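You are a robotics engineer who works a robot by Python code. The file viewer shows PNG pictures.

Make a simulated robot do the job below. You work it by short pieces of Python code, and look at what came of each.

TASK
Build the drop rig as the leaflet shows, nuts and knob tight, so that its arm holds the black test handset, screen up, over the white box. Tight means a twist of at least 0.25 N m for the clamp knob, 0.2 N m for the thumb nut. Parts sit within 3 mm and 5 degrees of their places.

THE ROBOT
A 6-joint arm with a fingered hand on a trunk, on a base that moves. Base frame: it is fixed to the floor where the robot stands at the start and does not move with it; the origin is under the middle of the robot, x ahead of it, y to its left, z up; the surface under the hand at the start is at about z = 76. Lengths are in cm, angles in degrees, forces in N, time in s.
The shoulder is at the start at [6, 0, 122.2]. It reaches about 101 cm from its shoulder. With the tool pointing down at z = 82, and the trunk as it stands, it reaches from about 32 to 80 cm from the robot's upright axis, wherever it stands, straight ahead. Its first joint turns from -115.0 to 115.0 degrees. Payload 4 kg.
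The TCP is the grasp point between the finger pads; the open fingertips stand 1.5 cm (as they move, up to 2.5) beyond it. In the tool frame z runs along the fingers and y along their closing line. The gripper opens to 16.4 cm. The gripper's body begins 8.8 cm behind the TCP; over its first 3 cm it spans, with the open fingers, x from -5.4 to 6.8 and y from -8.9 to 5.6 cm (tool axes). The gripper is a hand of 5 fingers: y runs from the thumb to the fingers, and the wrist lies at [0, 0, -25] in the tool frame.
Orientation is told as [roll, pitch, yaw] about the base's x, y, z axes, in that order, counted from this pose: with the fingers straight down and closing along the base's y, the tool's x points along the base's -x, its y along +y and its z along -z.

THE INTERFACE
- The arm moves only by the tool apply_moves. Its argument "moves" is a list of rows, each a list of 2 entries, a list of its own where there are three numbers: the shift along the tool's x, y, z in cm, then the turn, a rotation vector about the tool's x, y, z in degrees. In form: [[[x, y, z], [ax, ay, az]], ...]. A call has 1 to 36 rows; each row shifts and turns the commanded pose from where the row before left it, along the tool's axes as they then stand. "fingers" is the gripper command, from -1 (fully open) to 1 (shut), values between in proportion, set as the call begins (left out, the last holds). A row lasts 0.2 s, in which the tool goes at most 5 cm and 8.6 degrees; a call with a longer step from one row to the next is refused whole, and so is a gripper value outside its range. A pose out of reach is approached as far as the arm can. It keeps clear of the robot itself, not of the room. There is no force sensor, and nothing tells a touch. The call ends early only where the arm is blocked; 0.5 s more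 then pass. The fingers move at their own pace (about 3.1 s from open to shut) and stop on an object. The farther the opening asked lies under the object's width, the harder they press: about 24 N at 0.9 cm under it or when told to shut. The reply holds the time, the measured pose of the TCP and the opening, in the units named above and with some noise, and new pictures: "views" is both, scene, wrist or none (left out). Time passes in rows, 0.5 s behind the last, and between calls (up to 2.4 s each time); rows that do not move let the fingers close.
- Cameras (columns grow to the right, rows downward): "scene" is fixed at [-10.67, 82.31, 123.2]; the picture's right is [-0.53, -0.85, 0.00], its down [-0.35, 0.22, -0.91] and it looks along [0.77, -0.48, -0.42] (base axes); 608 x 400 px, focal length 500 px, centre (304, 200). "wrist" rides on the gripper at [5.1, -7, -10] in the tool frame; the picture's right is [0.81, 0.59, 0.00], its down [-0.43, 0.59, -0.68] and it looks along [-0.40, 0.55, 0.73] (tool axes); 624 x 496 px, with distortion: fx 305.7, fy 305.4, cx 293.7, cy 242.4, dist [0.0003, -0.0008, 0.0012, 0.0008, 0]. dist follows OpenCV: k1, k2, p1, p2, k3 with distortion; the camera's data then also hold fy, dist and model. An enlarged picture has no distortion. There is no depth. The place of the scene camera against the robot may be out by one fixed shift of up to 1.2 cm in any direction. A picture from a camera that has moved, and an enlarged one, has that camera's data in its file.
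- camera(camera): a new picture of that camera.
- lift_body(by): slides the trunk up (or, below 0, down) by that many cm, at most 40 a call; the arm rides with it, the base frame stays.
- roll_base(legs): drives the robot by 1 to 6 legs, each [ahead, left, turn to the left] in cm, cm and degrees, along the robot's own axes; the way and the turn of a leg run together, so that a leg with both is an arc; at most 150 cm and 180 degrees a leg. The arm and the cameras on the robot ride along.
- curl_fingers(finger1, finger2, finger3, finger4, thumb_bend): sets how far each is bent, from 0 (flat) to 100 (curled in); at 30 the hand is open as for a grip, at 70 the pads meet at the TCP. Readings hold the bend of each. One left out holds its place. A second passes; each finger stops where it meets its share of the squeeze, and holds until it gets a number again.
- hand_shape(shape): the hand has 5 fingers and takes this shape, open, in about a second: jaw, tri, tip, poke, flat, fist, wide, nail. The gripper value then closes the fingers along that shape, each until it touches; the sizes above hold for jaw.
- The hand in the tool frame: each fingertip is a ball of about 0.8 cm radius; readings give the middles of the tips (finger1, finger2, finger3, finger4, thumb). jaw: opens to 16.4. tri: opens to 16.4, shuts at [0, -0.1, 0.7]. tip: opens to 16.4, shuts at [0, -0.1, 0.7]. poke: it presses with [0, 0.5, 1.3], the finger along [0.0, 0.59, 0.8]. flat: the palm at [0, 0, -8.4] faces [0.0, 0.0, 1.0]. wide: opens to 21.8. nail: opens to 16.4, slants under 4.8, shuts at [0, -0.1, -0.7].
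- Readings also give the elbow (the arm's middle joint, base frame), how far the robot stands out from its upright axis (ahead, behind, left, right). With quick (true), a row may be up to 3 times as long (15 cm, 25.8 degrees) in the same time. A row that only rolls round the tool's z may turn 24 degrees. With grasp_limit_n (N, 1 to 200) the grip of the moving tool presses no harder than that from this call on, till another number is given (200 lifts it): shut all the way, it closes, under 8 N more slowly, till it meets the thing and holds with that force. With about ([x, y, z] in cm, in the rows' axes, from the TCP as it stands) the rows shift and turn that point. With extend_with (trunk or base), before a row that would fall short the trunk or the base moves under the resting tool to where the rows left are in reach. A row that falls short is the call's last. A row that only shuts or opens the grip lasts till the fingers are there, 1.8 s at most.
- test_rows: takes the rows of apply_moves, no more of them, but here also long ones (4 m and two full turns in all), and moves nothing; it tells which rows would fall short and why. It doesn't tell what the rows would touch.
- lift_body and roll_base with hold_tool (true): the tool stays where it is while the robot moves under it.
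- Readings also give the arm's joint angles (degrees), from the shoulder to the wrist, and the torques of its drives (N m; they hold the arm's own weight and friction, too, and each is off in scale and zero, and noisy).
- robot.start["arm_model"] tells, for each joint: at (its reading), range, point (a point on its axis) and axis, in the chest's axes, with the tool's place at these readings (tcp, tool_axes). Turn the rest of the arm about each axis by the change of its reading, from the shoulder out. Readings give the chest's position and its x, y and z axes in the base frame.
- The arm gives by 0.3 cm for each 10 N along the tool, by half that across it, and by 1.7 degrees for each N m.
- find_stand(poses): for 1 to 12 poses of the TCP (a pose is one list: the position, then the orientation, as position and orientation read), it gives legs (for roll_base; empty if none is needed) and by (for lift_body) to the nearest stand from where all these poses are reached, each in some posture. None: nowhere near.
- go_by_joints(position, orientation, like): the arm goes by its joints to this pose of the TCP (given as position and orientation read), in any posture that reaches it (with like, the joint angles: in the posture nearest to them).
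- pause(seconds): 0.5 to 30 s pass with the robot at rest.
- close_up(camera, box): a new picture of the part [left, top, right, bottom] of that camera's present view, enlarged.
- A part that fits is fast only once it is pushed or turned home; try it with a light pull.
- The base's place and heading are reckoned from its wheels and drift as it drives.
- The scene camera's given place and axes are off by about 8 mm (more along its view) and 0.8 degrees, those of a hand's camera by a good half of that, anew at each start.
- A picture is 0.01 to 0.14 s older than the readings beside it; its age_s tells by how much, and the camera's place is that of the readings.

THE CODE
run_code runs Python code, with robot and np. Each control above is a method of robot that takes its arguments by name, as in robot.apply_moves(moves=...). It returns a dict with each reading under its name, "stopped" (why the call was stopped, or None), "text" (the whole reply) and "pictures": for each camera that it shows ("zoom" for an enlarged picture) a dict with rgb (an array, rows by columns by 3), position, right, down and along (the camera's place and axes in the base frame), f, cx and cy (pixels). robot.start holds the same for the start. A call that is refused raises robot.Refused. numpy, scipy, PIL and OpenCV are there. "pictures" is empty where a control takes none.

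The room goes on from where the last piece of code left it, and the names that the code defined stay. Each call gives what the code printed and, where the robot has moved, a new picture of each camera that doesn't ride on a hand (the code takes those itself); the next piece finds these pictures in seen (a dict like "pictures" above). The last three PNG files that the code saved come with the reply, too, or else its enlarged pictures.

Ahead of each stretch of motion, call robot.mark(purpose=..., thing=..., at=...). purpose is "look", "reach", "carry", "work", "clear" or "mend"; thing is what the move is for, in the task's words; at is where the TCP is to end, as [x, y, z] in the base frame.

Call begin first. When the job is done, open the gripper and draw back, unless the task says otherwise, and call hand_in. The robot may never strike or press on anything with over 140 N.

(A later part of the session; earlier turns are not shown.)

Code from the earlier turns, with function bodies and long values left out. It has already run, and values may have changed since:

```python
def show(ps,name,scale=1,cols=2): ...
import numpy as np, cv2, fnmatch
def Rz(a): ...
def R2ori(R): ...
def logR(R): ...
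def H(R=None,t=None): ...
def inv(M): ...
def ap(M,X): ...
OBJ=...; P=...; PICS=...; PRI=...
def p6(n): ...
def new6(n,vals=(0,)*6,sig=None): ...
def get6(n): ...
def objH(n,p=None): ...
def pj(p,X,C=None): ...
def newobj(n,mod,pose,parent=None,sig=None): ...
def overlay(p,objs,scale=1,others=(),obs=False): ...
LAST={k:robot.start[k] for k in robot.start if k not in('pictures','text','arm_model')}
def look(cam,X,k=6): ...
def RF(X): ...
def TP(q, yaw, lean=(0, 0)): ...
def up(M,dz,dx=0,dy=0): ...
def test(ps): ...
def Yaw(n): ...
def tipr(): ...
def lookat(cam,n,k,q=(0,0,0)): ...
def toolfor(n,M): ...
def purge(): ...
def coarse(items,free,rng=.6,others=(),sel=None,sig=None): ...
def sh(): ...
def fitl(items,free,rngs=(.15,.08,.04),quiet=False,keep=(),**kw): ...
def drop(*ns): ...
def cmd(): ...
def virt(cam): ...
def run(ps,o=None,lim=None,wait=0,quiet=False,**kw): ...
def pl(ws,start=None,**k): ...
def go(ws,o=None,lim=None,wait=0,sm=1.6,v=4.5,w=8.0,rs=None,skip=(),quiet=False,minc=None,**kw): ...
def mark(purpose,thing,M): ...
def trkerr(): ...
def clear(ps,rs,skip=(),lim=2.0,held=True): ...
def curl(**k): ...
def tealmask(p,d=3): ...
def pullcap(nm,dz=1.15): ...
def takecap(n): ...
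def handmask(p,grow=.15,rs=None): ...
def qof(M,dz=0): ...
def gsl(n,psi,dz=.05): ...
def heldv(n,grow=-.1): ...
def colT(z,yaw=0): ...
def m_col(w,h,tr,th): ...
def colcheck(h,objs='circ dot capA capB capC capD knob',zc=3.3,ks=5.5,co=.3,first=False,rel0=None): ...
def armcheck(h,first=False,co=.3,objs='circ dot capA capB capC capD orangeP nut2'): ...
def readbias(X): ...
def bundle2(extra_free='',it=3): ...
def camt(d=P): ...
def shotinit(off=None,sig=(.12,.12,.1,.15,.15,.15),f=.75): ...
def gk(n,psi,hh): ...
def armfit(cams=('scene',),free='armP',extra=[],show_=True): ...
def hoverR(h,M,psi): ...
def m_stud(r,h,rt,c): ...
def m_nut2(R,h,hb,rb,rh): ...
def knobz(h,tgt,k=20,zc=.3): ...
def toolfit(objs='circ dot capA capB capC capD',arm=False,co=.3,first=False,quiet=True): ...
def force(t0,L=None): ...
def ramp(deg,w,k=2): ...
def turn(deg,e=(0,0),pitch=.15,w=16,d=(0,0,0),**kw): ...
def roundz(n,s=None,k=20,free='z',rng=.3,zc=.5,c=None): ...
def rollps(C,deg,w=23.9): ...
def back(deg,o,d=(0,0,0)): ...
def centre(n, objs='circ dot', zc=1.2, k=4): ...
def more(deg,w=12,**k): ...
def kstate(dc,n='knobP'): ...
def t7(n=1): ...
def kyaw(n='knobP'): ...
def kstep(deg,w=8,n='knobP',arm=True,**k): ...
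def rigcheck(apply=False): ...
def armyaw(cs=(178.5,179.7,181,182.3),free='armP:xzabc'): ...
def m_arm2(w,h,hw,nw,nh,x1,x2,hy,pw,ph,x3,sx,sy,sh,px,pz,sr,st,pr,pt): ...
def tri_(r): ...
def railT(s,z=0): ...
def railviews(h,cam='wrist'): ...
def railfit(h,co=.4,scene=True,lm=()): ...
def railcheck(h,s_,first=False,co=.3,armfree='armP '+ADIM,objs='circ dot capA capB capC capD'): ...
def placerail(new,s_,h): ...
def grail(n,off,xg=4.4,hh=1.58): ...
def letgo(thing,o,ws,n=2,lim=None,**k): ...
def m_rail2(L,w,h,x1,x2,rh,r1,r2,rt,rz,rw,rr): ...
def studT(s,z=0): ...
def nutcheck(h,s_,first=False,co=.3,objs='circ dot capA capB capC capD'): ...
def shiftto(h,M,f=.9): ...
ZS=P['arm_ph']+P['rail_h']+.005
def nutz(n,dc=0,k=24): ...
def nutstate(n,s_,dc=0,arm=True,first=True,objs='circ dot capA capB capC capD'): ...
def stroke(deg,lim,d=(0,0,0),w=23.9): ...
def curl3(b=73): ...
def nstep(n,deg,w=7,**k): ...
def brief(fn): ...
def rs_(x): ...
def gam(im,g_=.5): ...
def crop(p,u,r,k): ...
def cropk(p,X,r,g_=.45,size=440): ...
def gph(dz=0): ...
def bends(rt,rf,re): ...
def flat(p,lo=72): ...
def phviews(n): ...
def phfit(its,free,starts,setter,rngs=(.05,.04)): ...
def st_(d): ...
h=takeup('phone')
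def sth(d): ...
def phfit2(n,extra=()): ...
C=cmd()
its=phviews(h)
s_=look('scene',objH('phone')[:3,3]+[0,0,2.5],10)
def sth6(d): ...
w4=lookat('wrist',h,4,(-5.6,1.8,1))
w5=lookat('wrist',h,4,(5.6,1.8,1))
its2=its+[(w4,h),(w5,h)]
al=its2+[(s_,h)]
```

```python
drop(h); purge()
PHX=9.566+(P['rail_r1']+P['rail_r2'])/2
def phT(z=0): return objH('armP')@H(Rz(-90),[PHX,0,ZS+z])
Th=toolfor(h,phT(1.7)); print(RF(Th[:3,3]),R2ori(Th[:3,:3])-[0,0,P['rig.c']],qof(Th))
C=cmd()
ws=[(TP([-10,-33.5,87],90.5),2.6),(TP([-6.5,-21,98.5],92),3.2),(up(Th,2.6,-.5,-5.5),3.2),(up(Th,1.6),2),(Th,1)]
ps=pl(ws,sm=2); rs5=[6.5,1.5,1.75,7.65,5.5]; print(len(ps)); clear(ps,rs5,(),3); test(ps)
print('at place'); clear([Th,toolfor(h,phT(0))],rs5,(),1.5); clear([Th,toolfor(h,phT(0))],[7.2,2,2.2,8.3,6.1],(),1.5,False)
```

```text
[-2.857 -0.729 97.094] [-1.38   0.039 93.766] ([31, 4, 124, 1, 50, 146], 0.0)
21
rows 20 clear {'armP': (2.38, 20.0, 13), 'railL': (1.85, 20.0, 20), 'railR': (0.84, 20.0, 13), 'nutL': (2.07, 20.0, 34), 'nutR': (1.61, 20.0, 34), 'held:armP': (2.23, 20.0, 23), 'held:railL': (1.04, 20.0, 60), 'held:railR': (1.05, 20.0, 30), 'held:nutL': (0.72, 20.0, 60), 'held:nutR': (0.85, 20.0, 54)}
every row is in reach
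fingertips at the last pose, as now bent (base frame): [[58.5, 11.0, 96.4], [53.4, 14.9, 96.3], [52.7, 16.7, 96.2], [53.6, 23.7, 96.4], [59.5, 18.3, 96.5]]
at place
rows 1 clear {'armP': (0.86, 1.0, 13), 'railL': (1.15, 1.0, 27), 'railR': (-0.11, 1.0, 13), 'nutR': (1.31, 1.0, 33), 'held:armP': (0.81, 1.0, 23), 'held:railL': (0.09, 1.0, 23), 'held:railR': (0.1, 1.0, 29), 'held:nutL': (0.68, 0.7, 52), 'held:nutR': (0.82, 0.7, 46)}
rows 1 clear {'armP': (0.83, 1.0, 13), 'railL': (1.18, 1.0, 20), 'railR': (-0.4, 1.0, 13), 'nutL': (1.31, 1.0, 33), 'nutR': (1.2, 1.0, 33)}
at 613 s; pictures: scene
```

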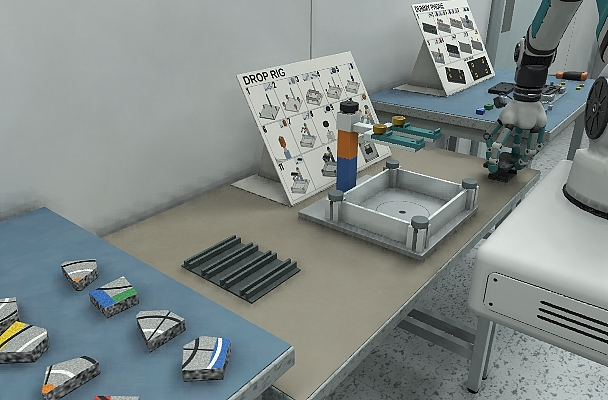

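```python
def phT(z=0,y=.1): return objH('armP')@H(Rz(-90),[PHX,-y,ZS+z])
Th=toolfor(h,phT(1.7))
ws=[(TP([-10,-33.5,87],90.5),2.6),(TP([-6.5,-21,98.5],92),3.2),(up(Th,2.6,-.5,-5.5),3.2),(up(Th,1.6),2),(Th,1)]
ps=pl(ws,sm=2); mark('carry','test handset',Th); run(ps)
print(LAST['bend'],LAST['fingertips']); shotinit()
w_=look('wrist',objH(h,virt('scene'))[:3,3],1.15); s_=look('scene',ap(phT(1),[0,0,0]),6.5)
show([gam(overlay(w_,[h,'railL','railR','nutL','nutR'],1,[],False),.8),gam(overlay(s_,[h,'railL','railR'],1,[],False),.8)],'a.png',1.2,2)
```

```text
t617.7 RF[-2.86 -0.63 97.09] yaw93.8 dev[ 0.12 -0.34 -0.  ] rot[ 0.05 -0.12  0.07] open5.90 q[31, 4, 124, 1, 51, 145] tq[0.84, -14.1, -7.14, -0.02, -0.32, -0.11] 
[42.0, 66.0, 65.0, 36.0, 48.0] [[6.32, -1.67, 0.68], [0.69, 1.33, 0.72], [-1.2, 1.32, 0.88], [-7.27, -2.35, 0.75], [0.04, -5.5, 0.66]]
at 618 s; pictures: scene, a.png
```

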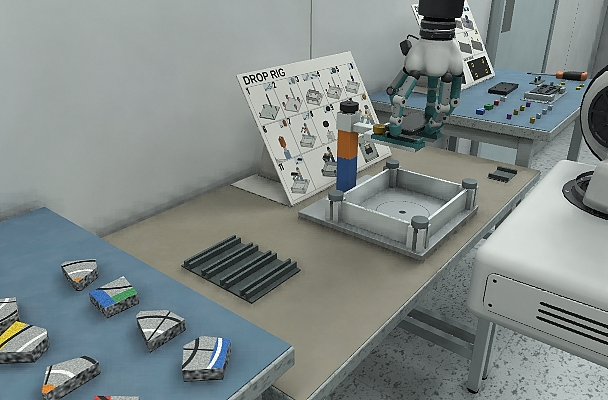

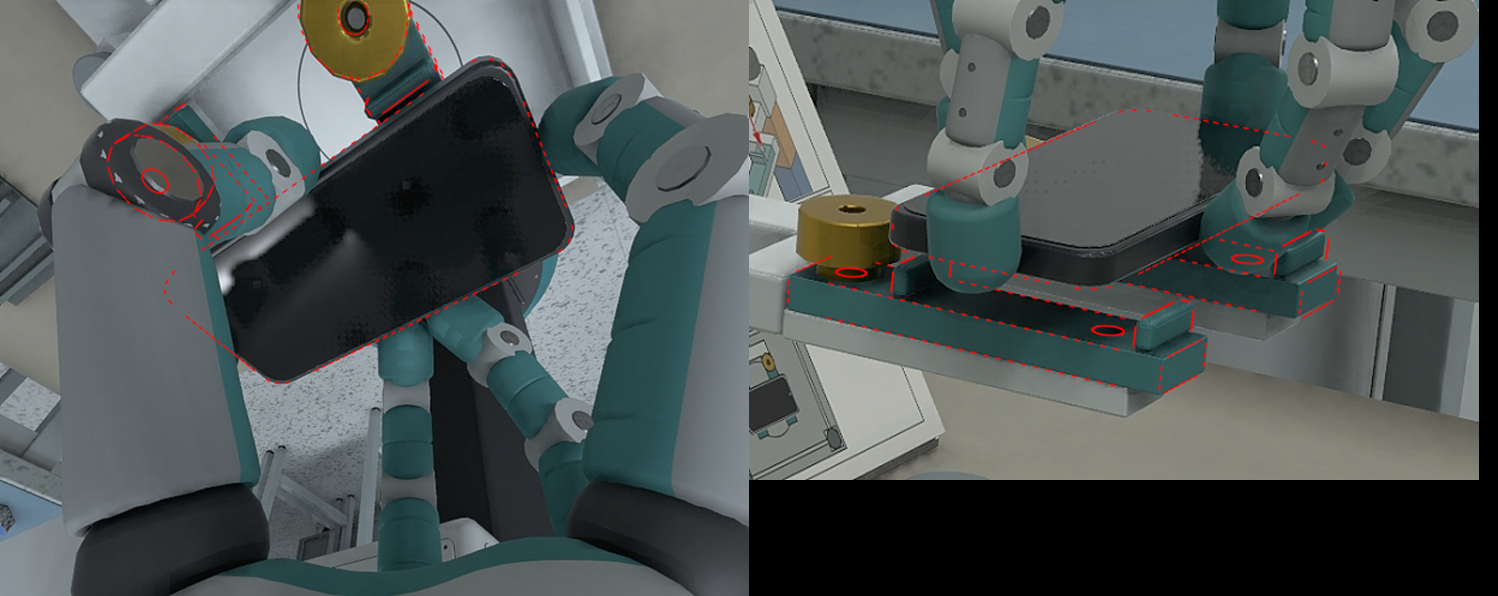

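```python
import cv2
def phmask(p,n,g_=.08):
    M=objH(n,p) if OBJ[n]['parent']=='tool' else objH(n); L_,W_,H_=P['phone_L']/2+g_,P['phone_w']/2+g_,P['phone_h']
    pts=[]
    for sx in(1,-1):
        for sy in (1,-1):
            for dx,dy in((0,.6),(.6,0),(.17,.17)):
                for z in(-g_,H_+g_): pts.append(pj(p,ap(M,[sx*(L_-dx),sy*(W_-dy),z])))
    m=np.zeros(p['rgb'].shape[:2],np.uint8); cv2.fillConvexPoly(m,cv2.convexHull(np.round(pts).astype(np.int32)),1); return m>0
def dup(p):
    q={k:v for k,v in p.items() if k in('position','right','down','along','f','cx','cy','cam','C','epoch','shot','T','dist','fy','rgb')}; q['id']=len(PICS); PICS.append(q); return q
def phcheck(n,first=False,z=0):
    if first: shotinit()
    hw=phviews(n)+[(lookat('wrist',n,4,q),n) for q in((-5.6,1.8,1),(5.6,1.8,1))]
    for p,_ in hw[2:]: p['mask']=handmask(p,-.2); tealmask(p)
    Mh=objH(n,virt('scene')); hs=[]
    for q in ((5,0,.4),(-4,0,.4)):
        s=look('scene',ap(Mh,q),12); s['mask']=handmask(s,-.1); tealmask(s); hs.append((s,n))
    ow=[(lookat('wrist','nutR',3.5,(0,0,1)),'nutR'),(lookat('wrist','railR',4,(1.5,0,1.2)),'railR'),(lookat('wrist','circ',2),'circ')]
    os_=[(lookat('scene','railL',10,(4,0,.8)),'railL'),(lookat('scene','railR',12,(7,0,.8)),'railR'),(lookat('scene','armP',5,(2.5,0,1)),'armP'),(lookat('scene','armP',6,(12,0,1)),'armP')]
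    for p,m in ow+os_:
        p['mask']=handmask(p,.1)|phmask(p,n)
        if m not in('railL','railR'): tealmask(p)
    drop(n,'armP','railL','railR','nutR')
    for k,s in zip(p6('armP'),(.02,.03,.02,.2,.2,.5)): PRI[k]=(P[k],s)
    coarse(ow[:1],sh()+':xyz',.25)
    fitl(ow+os_,sh()+' armP',rngs=(.1,.06,.04),thr=.8,quiet=True)
    new6(n,get6(n),sig=(.15,.15,.15,1.5,1.5,1.5))
    fitl(hw,n,rngs=(.06,.04,.03),thr=.8,quiet=True)
    fitl(hw+hs+ow+os_,sh()+' armP '+n,rngs=(.08,.05,.03),thr=.8); trkerr()
    X=inv(phT(0,0))@objH(n,virt('scene')); print('phone vs place (x=left,y=outward)',X[:3,3].round(3),logR(X[:3,:3]).round(2))
    al=hw[:2]+hs+ow[:2]+os_[:2]+ow[2:]
    show([gam(overlay(p,[m],1,[],True),.75) for p,m in al],'a.png',.75,3)
    drop(n,'armP','railL','railR','nutR','circ'); purge(); return X
X=phcheck(h)
```

```text
shift wrist nutR [0.03 0.08] q3.0; 
w1176/phoneh 18/42 0.05mm; w1177/phoneh 10/44 0.04mm; w1178/phoneh 11/19 0.04mm; w1179/phoneh 10/25 0.08mm; s1180/phoneh 26/56 0.06mm; s1181/phoneh 23/65 0.05mm; w1182/nutR 29/40 0.13mm; w1183/railR 30/38 0.06mm; w1184/circ 31/41 0.05mm; s1185/railL 133/147 0.12mm; s1186/railR 25/88 0.26mm; s1187/armP 108/117 0.22mm; s1188/armP 90/98 0.31mm; 
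s272.x=0.171(0.017) s272.y=-0.048(0.017) s272.z=-0.060(0.017) s272.a=0.421(0.053) s272.b=-0.086(0.060) s272.c=-0.075(0.086) armP.x=13.947(0.011) armP.y=0.007(0.017) armP.z=14.890(0.008) armP.a=0.317(0.050) armP.b=-0.154(0.029) armP.c=180.111(0.045) phoneh.x=0.483(0.005) phoneh.y=-2.135(0.008) phoneh.z=-1.382(0.013) phoneh.a=1.178(0.150) phoneh.b=-0.101(0.078) phoneh.c=-3.736(0.088)
true-cmd [ 0.146 -0.102 -0.06 ] [ 0.37 -0.22 -0.08] true-read [ 0.03  0.24 -0.06] [ 0.32 -0.1  -0.14]
phone vs place (x=left,y=outward) [-0.063 -0.191  1.69 ] [-0.26 -0.13 -0.16]
at 618 s; pictures: a.png
```

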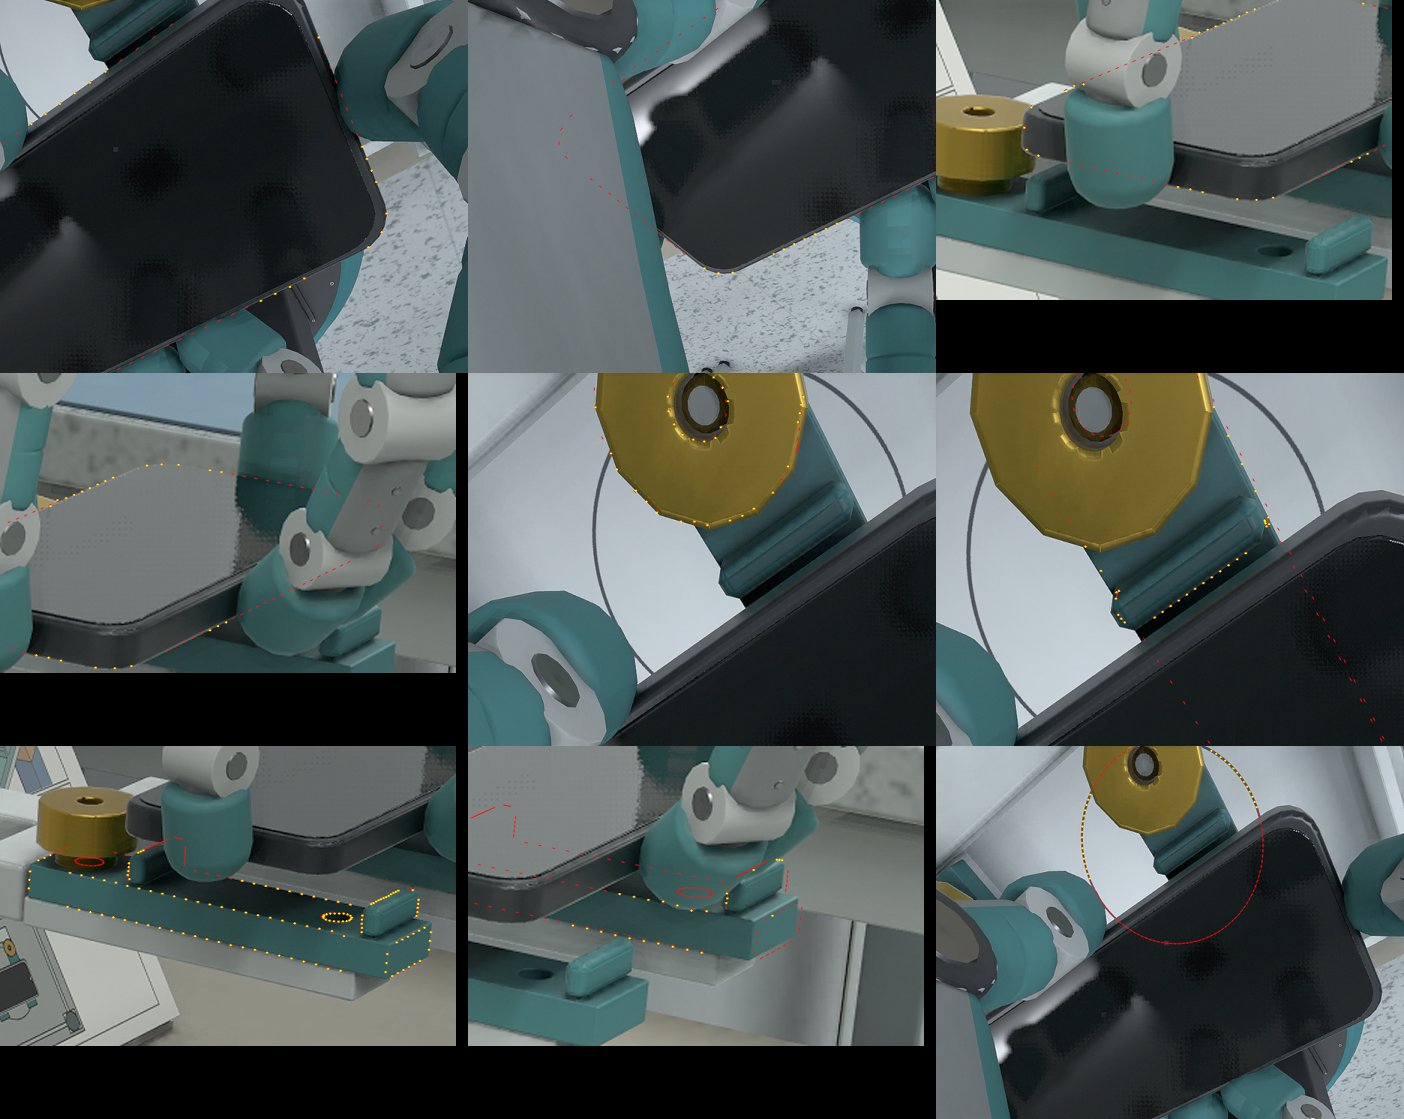

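```python
def phcheck(n,first=False,pic=True):
    if first: shotinit()
    hw=phviews(n)+[(lookat('wrist',n,4,q),n) for q in((-5.6,1.8,1),(5.6,1.8,1))]
    for p,_ in hw[2:]: p['mask']=handmask(p,-.2); tealmask(p)
    Mh=objH(n,virt('scene')); hs=[]
    for q in ((5,0,.4),(-4,0,.4)):
        s=look('scene',ap(Mh,q),12); s['mask']=handmask(s,-.1); tealmask(s); hs.append((s,n))
    ow=[(lookat('wrist','nutR',3.5,(0,0,1)),'nutR'),(lookat('wrist','railR',4,(1.5,0,1.2)),'railR'),(lookat('wrist','circ',2),'circ')]
    os_=[(lookat('scene','railL',10,(4,0,.8)),'railL'),(lookat('scene','railR',16,(7,0,.8)),'railR'),(lookat('scene','armP',5,(2.5,0,1)),'armP'),(lookat('scene','armP',6,(12,0,1)),'armP')]
    for p,m in ow+os_:
        p['mask']=handmask(p,.1)|phmask(p,n)
        if m not in('railL','railR'): tealmask(p)
    drop(n,'armP','railL','railR','nutR')
    for k,s in zip(p6('armP'),(.02,.03,.02,.2,.2,.5)): PRI[k]=(P[k],s)
    for m in('railL','railR','nutR'):
        for k,s in zip('xyc',(.06,.06,1 if m!='nutR' else 5)): PRI[m+'.'+k]=(P[m+'.'+k],s)
    coarse(ow[:1],sh()+':xyz',.25)
    fr=sh()+' armP railL:xyc railR:xyc nutR:xyc'
    fitl(ow+os_,fr,rngs=(.15,.1,.06,.04),thr=.8,quiet=True)
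    new6(n,get6(n),sig=(.15,.15,.15,1.5,1.5,1.5))
    fitl(hw,n,rngs=(.06,.04,.03),thr=.8,quiet=True)
    fitl(hw+hs+ow+os_,fr+' '+n,rngs=(.08,.05,.03),thr=.8); trkerr()
    Mh=objH(n,virt('scene')); X=inv(phT(0,0))@Mh; print('phone vs place (x=left,y=outward)',X[:3,3].round(3),logR(X[:3,:3]).round(2))
    for m in('railL','railR'):
        Y=inv(Mh)@objH(m); a=[ap(Y,[P['rail_r1']+P['rail_rt']/2,y,1.3])[1]+P['phone_w']/2 for y in(-1,1)]; b=[ap(Y,[P['rail_r2']-P['rail_rt']/2,y,1.3])[1]-P['phone_w']/2 for y in(-1,1)]
        print(m,'gap near',(-np.array(a)).round(3),'gap far',np.round(b,3))
    al=hw[:2]+hs+ow[:2]+os_[:2]+ow[2:]
    if pic: show([gam(overlay(p,[m],1,[],True),.75) for p,m in al],'a.png',.75,3)
    drop(n,'armP','railL','railR','nutR','circ'); purge(); return X
X=phcheck(h)
```

```text
shift wrist nutR [0.05 0.01] q3.0; 
w1189/phoneh 18/41 0.03mm; w1190/phoneh 10/44 0.07mm; w1191/phoneh 11/18 0.04mm; w1192/phoneh 10/25 0.09mm; s1193/phoneh 27/57 0.12mm; s1194/phoneh 25/65 0.09mm; w1195/nutR 33/38 0.13mm; w1196/railR 35/38 0.05mm; w1197/circ 32/41 0.03mm; s1198/railL 135/146 0.09mm; s1199/railR 45/86 0.16mm; s1200/armP 107/117 0.22mm; s1201/armP 90/97 0.24mm; 
s272.x=0.187(0.021) s272.y=0.012(0.022) s272.z=-0.016(0.019) s272.a=0.222(0.069) s272.b=-0.055(0.069) s272.c=0.135(0.106) armP.x=13.935(0.012) armP.y=0.003(0.020) armP.z=14.894(0.009) armP.a=0.055(0.089) armP.b=-0.074(0.041) armP.c=179.906(0.111) railL.x=9.577(0.019) railL.y=-3.521(0.028) railL.c=-0.667(0.192) railR.x=9.507(0.014) railR.y=3.504(0.025) railR.c=-0.179(0.222) nutR.x=9.508(0.016) nutR.y=3.562(0.026) nutR.c=-1602.200(1.733) phoneh.x=0.480(0.005) phoneh.y=-2.122(0.009) phoneh.z=-1.413(0.013) phoneh.a=1.668(0.159) phoneh.b=-0.199(0.094) phoneh.c=-3.796(0.095)
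true-cmd [ 0.18  -0.051 -0.017] [ 0.19 -0.13  0.14] true-read [ 0.06  0.29 -0.01] [ 0.14 -0.01  0.07]
phone vs place (x=left,y=outward) [-0.075 -0.216  1.672] [ 0.25 -0.28  0.2 ]
railL gap near [-0.076 -0.107] gap far [0.31 0.34]
railR gap near [-0.04  -0.054] gap far [0.274 0.288]
at 618 s; pictures: a.png
```

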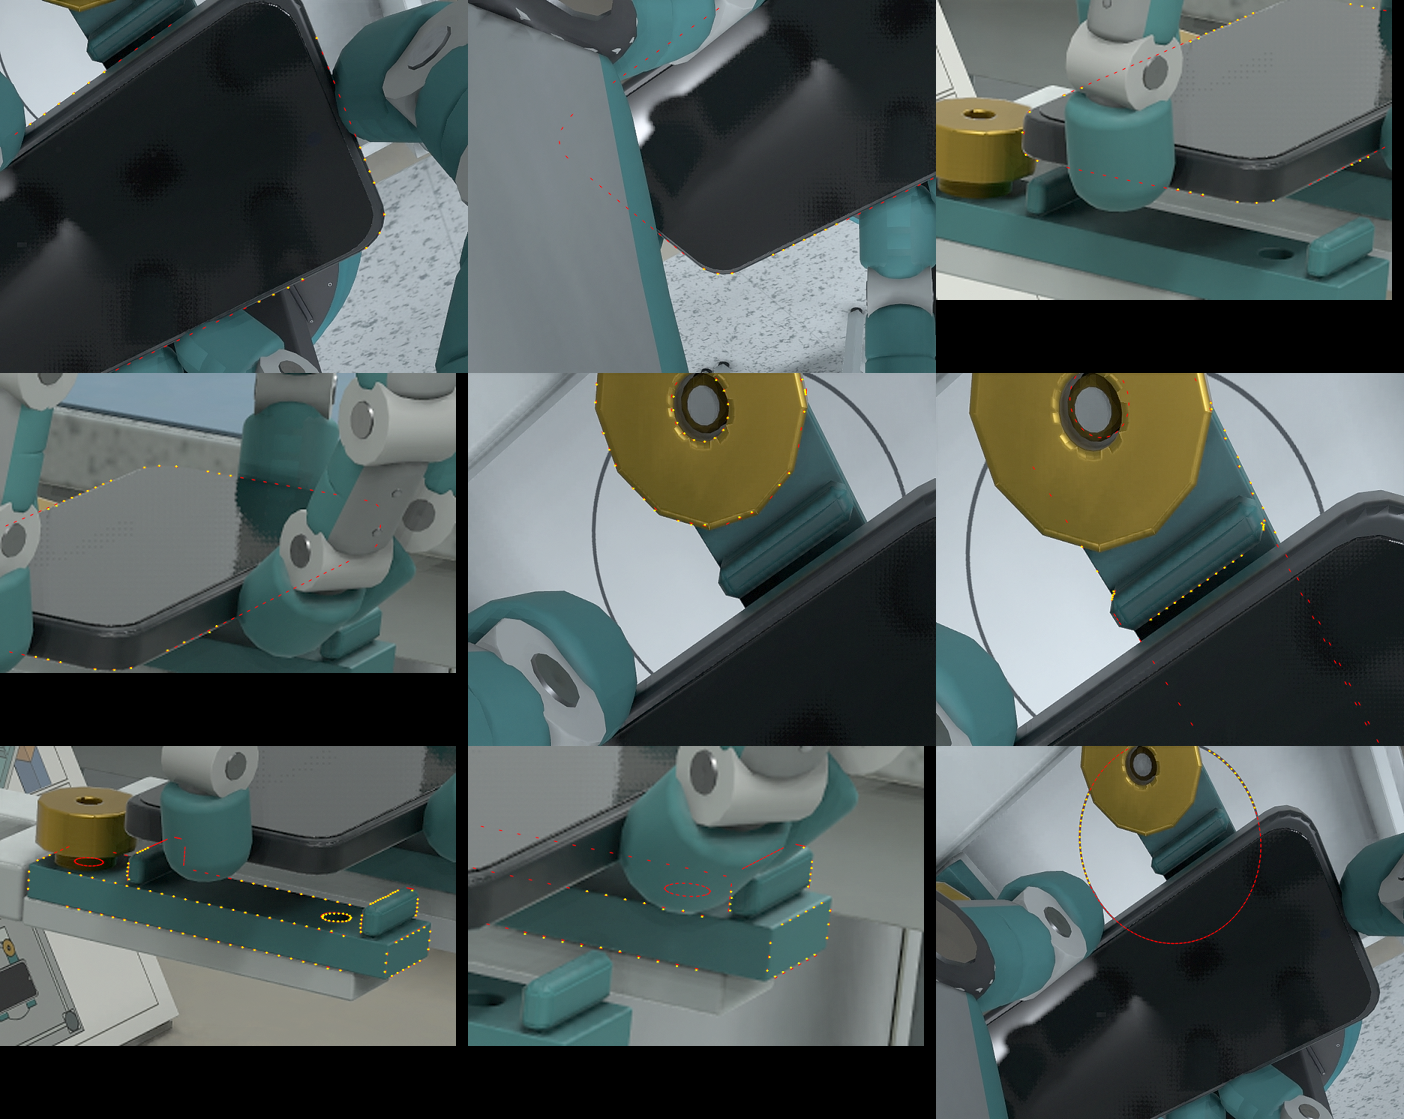

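```python
C=cmd(); Tg=up(C,-.68,-.18,.2); mark('carry','test handset',Tg)
go([(Tg,.4)],sm=1)
X=phcheck(h,True)
```

```text
t618.6 RF[-3.04 -0.43 96.41] yaw93.8 dev[ 0.11 -0.33  0.07] rot[ 0.05 -0.22  0.17] open5.90 q[31, 5, 125, 1, 49, 145] tq[0.69, -13.27, -7.34, -0.08, -0.32, -0.09] 
shift wrist nutR [-0.01  0.02] q3.8; 
w1202/phoneh 18/40 0.05mm; w1203/phoneh 10/44 0.02mm; w1204/phoneh 11/18 0.04mm; w1205/phoneh 10/25 0.05mm; s1206/phoneh 23/57 0.06mm; s1207/phoneh 18/61 0.03mm; w1208/nutR 18/28 0.07mm; w1209/railR 32/38 0.10mm; w1210/circ 29/39 0.02mm; s1211/railL 112/122 0.12mm; s1212/railR 25/65 0.10mm; s1213/armP 99/105 0.18mm; s1214/armP 82/85 0.18mm; 
s273.x=0.079(0.021) s273.y=-0.008(0.022) s273.z=-0.092(0.020) s273.a=0.141(0.072) s273.b=-0.188(0.071) s273.c=-0.068(0.106) armP.x=13.931(0.012) armP.y=0.005(0.020) armP.z=14.897(0.009) armP.a=0.079(0.093) armP.b=-0.102(0.043) armP.c=179.866(0.114) railL.x=9.573(0.020) railL.y=-3.511(0.029) railL.c=-0.568(0.198) railR.x=9.466(0.016) railR.y=3.499(0.028) railR.c=0.429(0.250) nutR.x=9.558(0.018) nutR.y=3.540(0.028) nutR.c=-1605.746(2.155) phoneh.x=0.480(0.005) phoneh.y=-2.133(0.008) phoneh.z=-1.394(0.013) phoneh.a=1.388(0.190) phoneh.b=-0.306(0.098) phoneh.c=-3.903(0.095)
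true-cmd [ 0.072 -0.034 -0.093] [ 0.07 -0.22 -0.07] true-read [-0.04  0.29 -0.16] [ 0.02 -0.01 -0.24]
phone vs place (x=left,y=outward) [0.119 0.053 0.942] [-0.1  -0.26 -0.07]
railL gap near [0.168 0.15 ] gap far [0.067 0.084]
railR gap near [0.265 0.283] gap far [-0.031 -0.048]
at 619 s; pictures: scene, a.png
```

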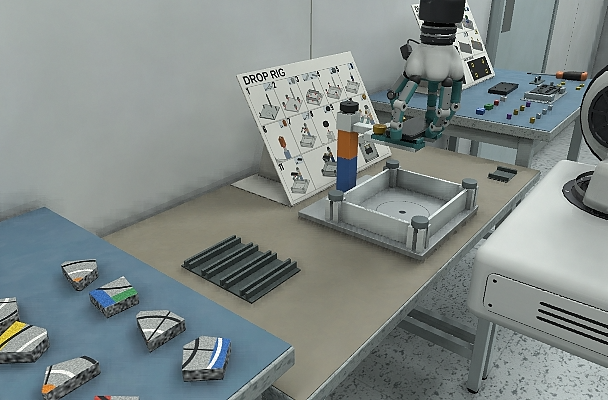

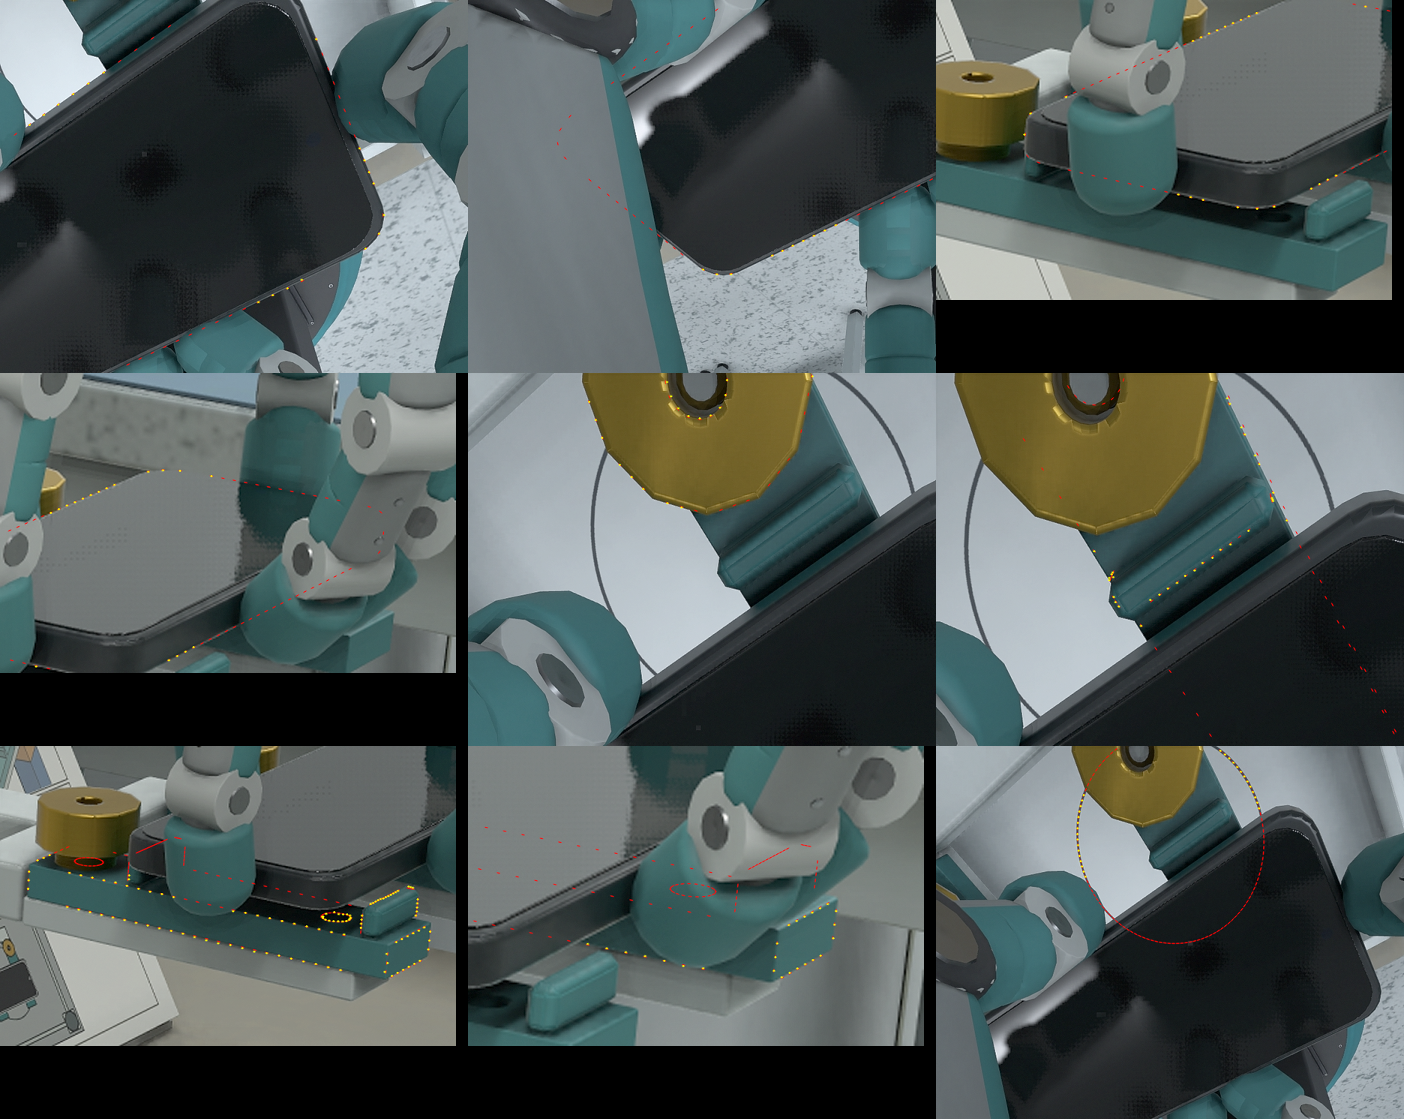

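```python
T0k=np.array(LAST['joint torques'])
C=cmd(); c_=objH(h,virt('scene'))[:3,3]; Rc=H(None,c_)@H(Rz(.35))@H(None,-c_)
A_=up(Rc@C,-.1,.07,.01); Tg=up(Rc@C,-.93,.07,.01); mark('carry','test handset',Tg)
go([(A_,.2),(Tg,.25)],sm=1)
print('F',force(T0k),LAST['bend'],LAST['fingertips'])
P['railR.x']=9.51; P['railR.c']=0
X=phcheck(h,True)
```

```text
t620.0 RF[-2.96 -0.43 95.48] yaw94.1 dev[ 0.15 -0.25  0.11] rot[-0.06 -0.02  0.32] open5.90 q[31, 6, 125, 1, 48, 144] tq[0.95, -13.28, -6.78, -0.22, -0.29, 0.03] 
F [0.5 0.5 0.9] [42.0, 66.0, 65.0, 36.0, 48.0] [[6.32, -1.67, 0.68], [0.69, 1.33, 0.72], [-1.2, 1.32, 0.88], [-7.27, -2.35, 0.75], [0.04, -5.5, 0.66]]
shift wrist nutR [-0.07 -0.05] q3.6; 
w1215/phoneh 14/35 0.01mm; w1216/phoneh 3/39 0.01mm; w1217/phoneh 7/18 0.03mm; w1218/phoneh 4/25 0.03mm; s1219/phoneh 3/46 0.03mm; s1220/phoneh 6/48 0.03mm; w1221/nutR 24/34 0.08mm; w1222/railR 17/35 0.04mm; w1223/circ 28/39 0.02mm; s1224/railL 51/98 0.09mm; s1225/railR 7/46 0.07mm; s1226/armP 99/104 0.14mm; s1227/armP 78/85 0.20mm; 
s274.x=0.118(0.022) s274.y=0.014(0.029) s274.z=-0.025(0.023) s274.a=0.053(0.087) s274.b=-0.054(0.076) s274.c=0.129(0.142) armP.x=13.929(0.013) armP.y=0.009(0.020) armP.z=14.897(0.009) armP.a=0.032(0.101) armP.b=-0.115(0.053) armP.c=179.907(0.116) railL.x=9.592(0.021) railL.y=-3.537(0.030) railL.c=-0.896(0.244) railR.x=9.466(0.020) railR.y=3.501(0.032) railR.c=0.392(0.534) nutR.x=9.527(0.021) nutR.y=3.539(0.031) nutR.c=-1606.175(1.975) phoneh.x=0.481(0.005) phoneh.y=-2.114(0.011) phoneh.z=-1.405(0.016) phoneh.a=1.742(0.363) phoneh.b=-0.267(0.130) phoneh.c=-3.837(0.157)
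true-cmd [ 0.115 -0.026 -0.025] [ 0.03 -0.07  0.13] true-read [-0.04  0.22 -0.13] [ 0.09 -0.04 -0.19]
phone vs place (x=left,y=outward) [ 0.148 -0.037  0.065] [ 0.42 -0.2   0.5 ]
railL gap near [0.106 0.057] gap far [0.126 0.175]
railR gap near [0.148 0.144] gap far [0.087 0.091]
at 620 s; pictures: scene, a.png
```

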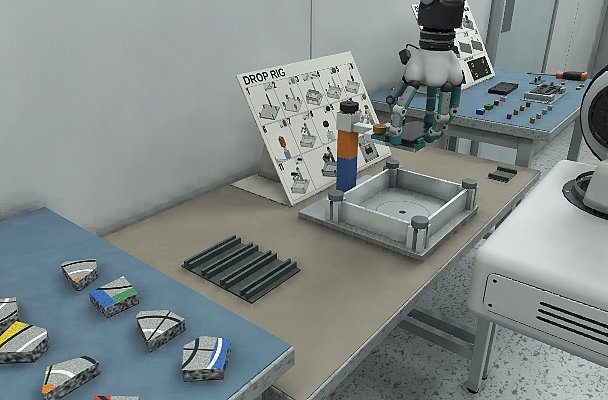

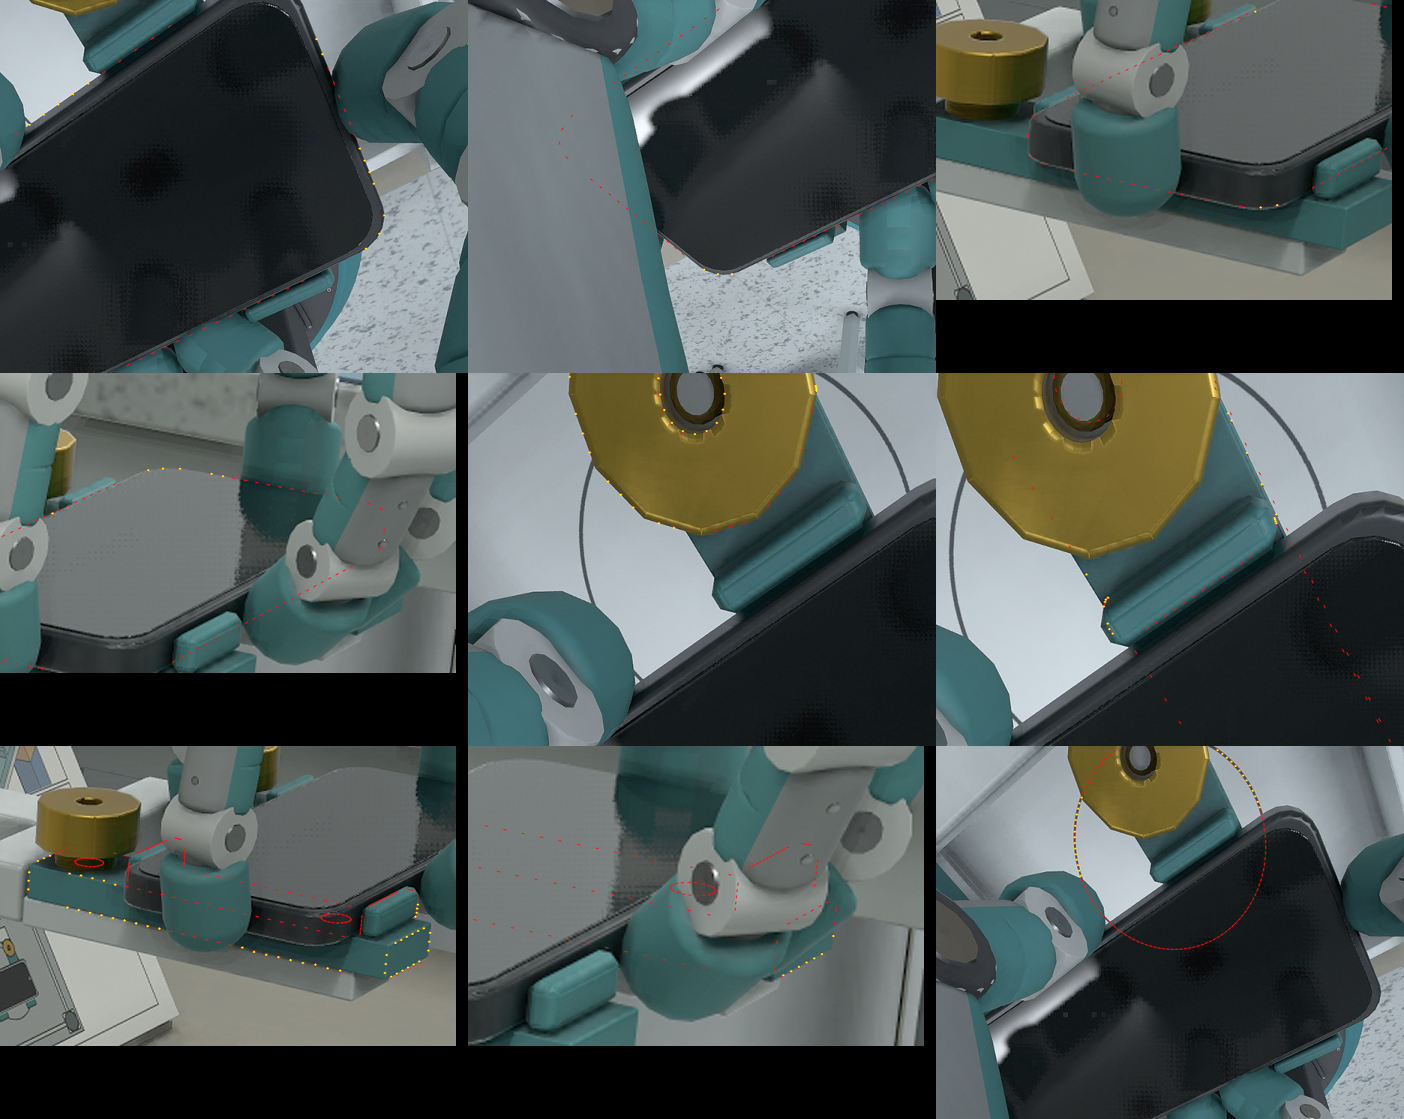

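```python
Mh=objH(h,virt('scene'))
a_=look('wrist',ap(Mh,[-2.5,3.3,.7]),6); b_=look('wrist',ap(Mh,[2.2,3.3,.7]),6)
show([gam(a_['rgb'],.7),gam(b_['rgb'],.7)],'a.png',1.1,2); purge()
```

```text
at 620 s; pictures: a.png
```

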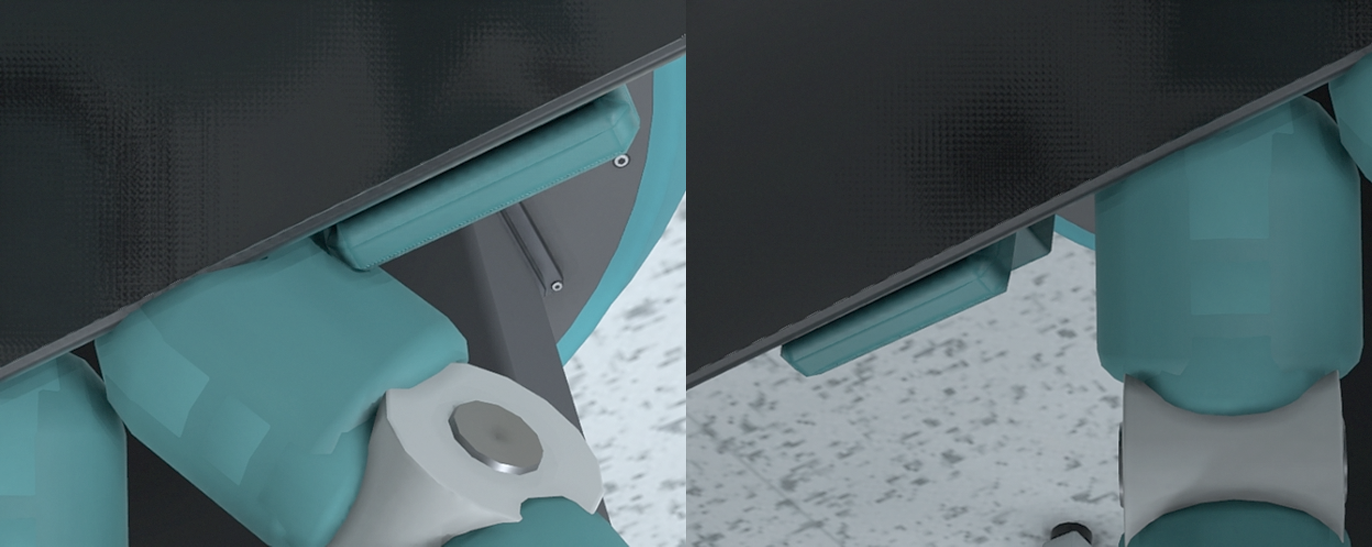

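```python
C=cmd(); Tg=up(C,-.1,0,-.02); mark('carry','test handset',Tg)
run([C,Tg]); print('F',force(T0k))
Mh=objH(h,virt('scene'))
mark('clear','test handset',Tg)
curl(finger1=36.5,finger2=65,finger3=63,finger4=32.5,thumb_bend=44.3); print('F',force(T0k),tipr().round(2))
Xp=inv(objH('armP'))@Mh
newobj('phoneP','phone',[Xp[0,3],Xp[1,3],ZS,0,0,np.degrees(np.arctan2(Xp[1,0],Xp[0,0]))],'armP'); OBJ[h]['ghost']=True; print(get6('phoneP'))
shotinit()
w_=look('wrist',objH('phoneP')[:3,3],1.3); s_=look('scene',objH('phoneP')[:3,3],7.5)
show([gam(overlay(w_,['phoneP'],1,[],False),.8),gam(overlay(s_,['phoneP'],1,[],False),.8)],'a.png',1.2,2)
```

```text
t620.4 RF[-2.96 -0.45 95.38] yaw94.1 dev[ 0.2  -0.22  0.2 ] rot[-0.16 -0.03  0.32] open5.90 q[31, 6, 125, 1, 48, 145] tq[0.32, -13.09, -6.7, -0.09, -0.44, -0.01] 
F [-0.4 -0.1  1.8]
t621.7 RF[-2.96 -0.45 95.38] yaw94.1 dev[ 0.11 -0.18 -0.11] rot[-0.06 -0.02  0.32] open6.81 q[31, 6, 125, 1, 48, 144] tq[0.43, -13.71, -6.81, -0.14, -0.4, -0.03] 
[36.0, 65.0, 63.0, 32.0, 44.0] [[7.37, -2.34, 0.73], [0.96, 1.61, 0.72], [-1.3, 1.72, 0.75], [-8.12, -2.54, 0.72], [0.05, -6.19, 0.68]]
F [-0.1  0.   0.8] [7.73 1.87 2.16 8.51 6.19]
[ 14.666  -0.128   1.64    0.      0.    -89.498]
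at 622 s; pictures: scene, a.png
```

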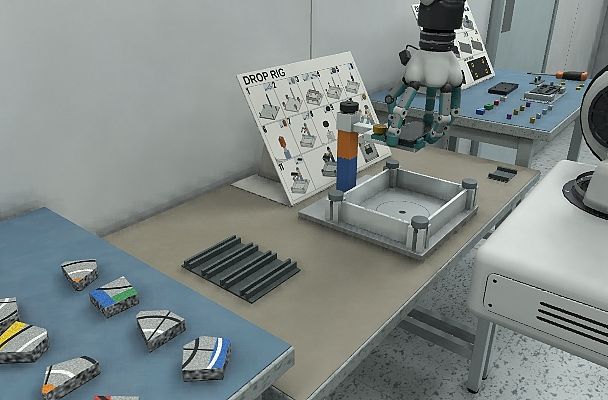

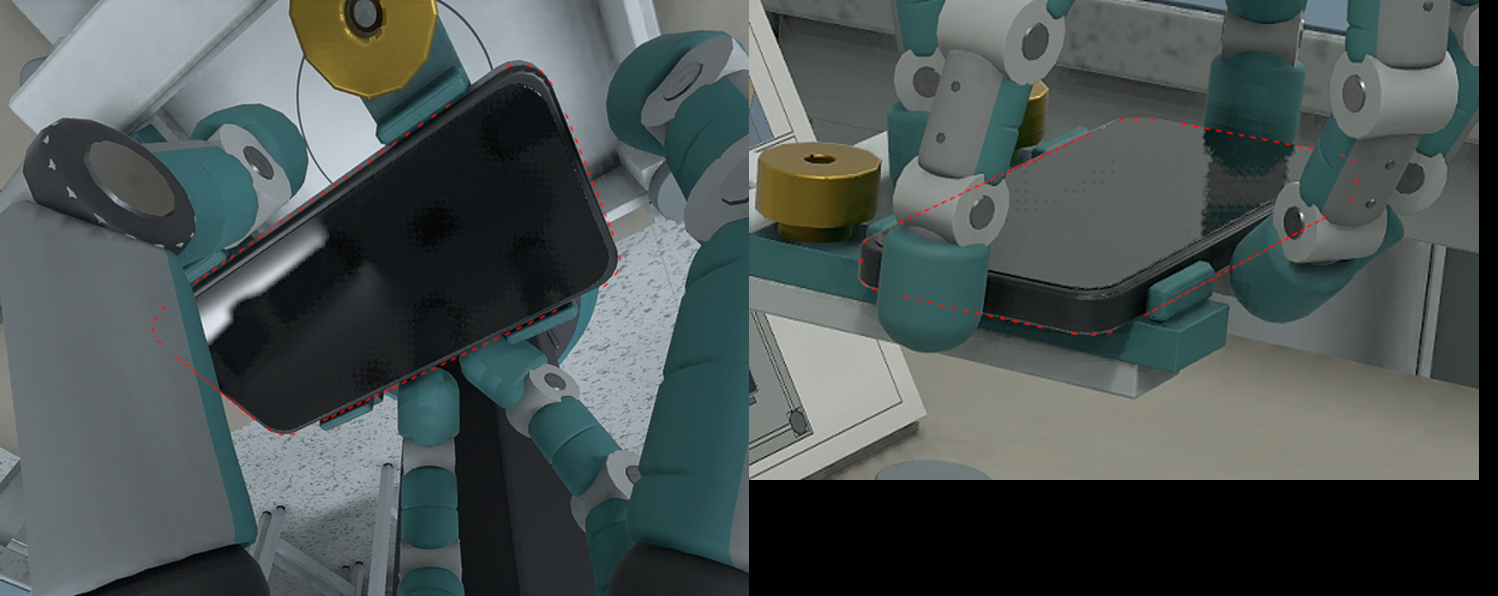

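```python
def phfinal(wrist=True):
    n='phoneP'; shotinit(); hs=[]; hw=[]; ow=[]
    for q in ((5,0,.4),(-4,0,.4)):
        s=lookat('scene',n,12,q); s['mask']=handmask(s,-.1); tealmask(s); hs.append((s,n))
    if wrist:
        hw=phviews(n)+[(lookat('wrist',n,4,q),n) for q in((-5.6,1.8,1),(5.6,1.8,1),(-5.6,-2,.5))]
        for p,_ in hw[2:]: p['mask']=handmask(p,-.2); tealmask(p)
        ow=[(lookat('wrist','nutR',3.5,(0,0,1)),'nutR'),(lookat('wrist','railR',4,(1.5,0,1.2)),'railR'),(lookat('wrist','circ',2),'circ')]
    os_=[(lookat('scene','railL',10,(4,0,.8)),'railL'),(lookat('scene','armP',5,(2.5,0,1)),'armP'),(lookat('scene','armP',6,(12,0,1)),'armP')]
    for p,m in ow+os_:
        p['mask']=handmask(p,.1)|phmask(p,n)
        if m not in('railL','railR'): tealmask(p)
    drop(n,'armP','railL','railR','nutR')
    for k,s in zip(p6('armP'),(.02,.03,.02,.2,.2,.5)): PRI[k]=(P[k],s)
    new6(n,get6(n),sig=(.15,.2,.05,.3,.3,1))
    if wrist: coarse(ow[:1],sh()+':xyz',.3)
    fr=(sh()+' ' if wrist else '')+'armP'
    fitl(ow+os_,fr,rngs=(.1,.06,.04),thr=.8,quiet=True)
    def stp(d): P[n+'.x']+=d[0]; P[n+'.y']+=d[1]
    phfit(hw+hs,n+':xyc',[(a,b) for a in(-.1,0,.1) for b in(-.15,-.07,0,.07,.15)],stp)
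    fitl(hw+hs+ow+os_,fr+' '+n,rngs=(.04,.03),thr=.8)
    print('in arm frame',get6(n).round(3),'RF',RF(objH(n)[:3,3]).round(3),'yaw',round(Yaw(n),2),'arm',get6('armP').round(2))
    al=(hw[:2]+hs+hw[2:]+ow[:1]+os_[:1])[:9]
    show([gam(overlay(p,[m],1,[],True),.75) for p,m in al],'a.png',.75,3)
    drop(n,'armP','railL','railR','nutR','circ'); purge()
phfinal(); trkerr()
```

```text
shift wrist nutR [-0.04 -0.01] q3.6; 
[30, 27, 38, 22, 28, 21, 27, 30, 22, 18, 25, 24, 29, 14, 13]
w1234/phoneP 22/36 0.07mm; w1235/phoneP 9/39 0.10mm; w1236/phoneP 9/17 0.05mm; w1237/phoneP 3/25 0.07mm; w1238/phoneP 10/12 0.03mm; s1232/phoneP 2/45 0.09mm; s1233/phoneP 7/45 0.32mm; 
phoneP.x=14.604(0.006) phoneP.y=-0.135(0.003) phoneP.c=-89.508(0.121)
w1234/phoneP 22/36 0.03mm; w1235/phoneP 9/39 0.03mm; w1236/phoneP 10/17 0.04mm; w1237/phoneP 3/25 0.01mm; w1238/phoneP 10/12 0.05mm; s1232/phoneP 2/45 0.04mm; s1233/phoneP 7/46 0.06mm; w1239/nutR 24/34 0.05mm; w1240/railR 18/35 0.02mm; w1241/circ 28/36 0.02mm; s1242/railL 51/95 0.08mm; s1243/armP 94/104 0.13mm; s1244/armP 70/84 0.18mm; 
s276.x=0.100(0.017) s276.y=0.034(0.021) s276.z=-0.113(0.020) s276.a=0.067(0.063) s276.b=-0.137(0.065) s276.c=0.158(0.122) armP.x=13.923(0.011) armP.y=0.015(0.018) armP.z=14.892(0.008) armP.a=0.059(0.096) armP.b=-0.135(0.045) armP.c=179.913(0.056) phoneP.x=14.602(0.011) phoneP.y=-0.135(0.010) phoneP.z=1.651(0.013) phoneP.a=0.182(0.150) phoneP.b=-0.071(0.188) phoneP.c=-89.394(0.171)
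in arm frame [ 14.602  -0.135   1.651   0.182  -0.071 -89.394] RF [-0.682  0.17  94.043] yaw 90.52 arm [ 13.92   0.02  14.89   0.06  -0.14 179.91]
true-cmd [ 0.105 -0.002 -0.113] [ 0.02 -0.15  0.16] true-read [-0.01  0.18  0.  ] [ 0.08 -0.13 -0.16]
at 622 s; pictures: a.png
```

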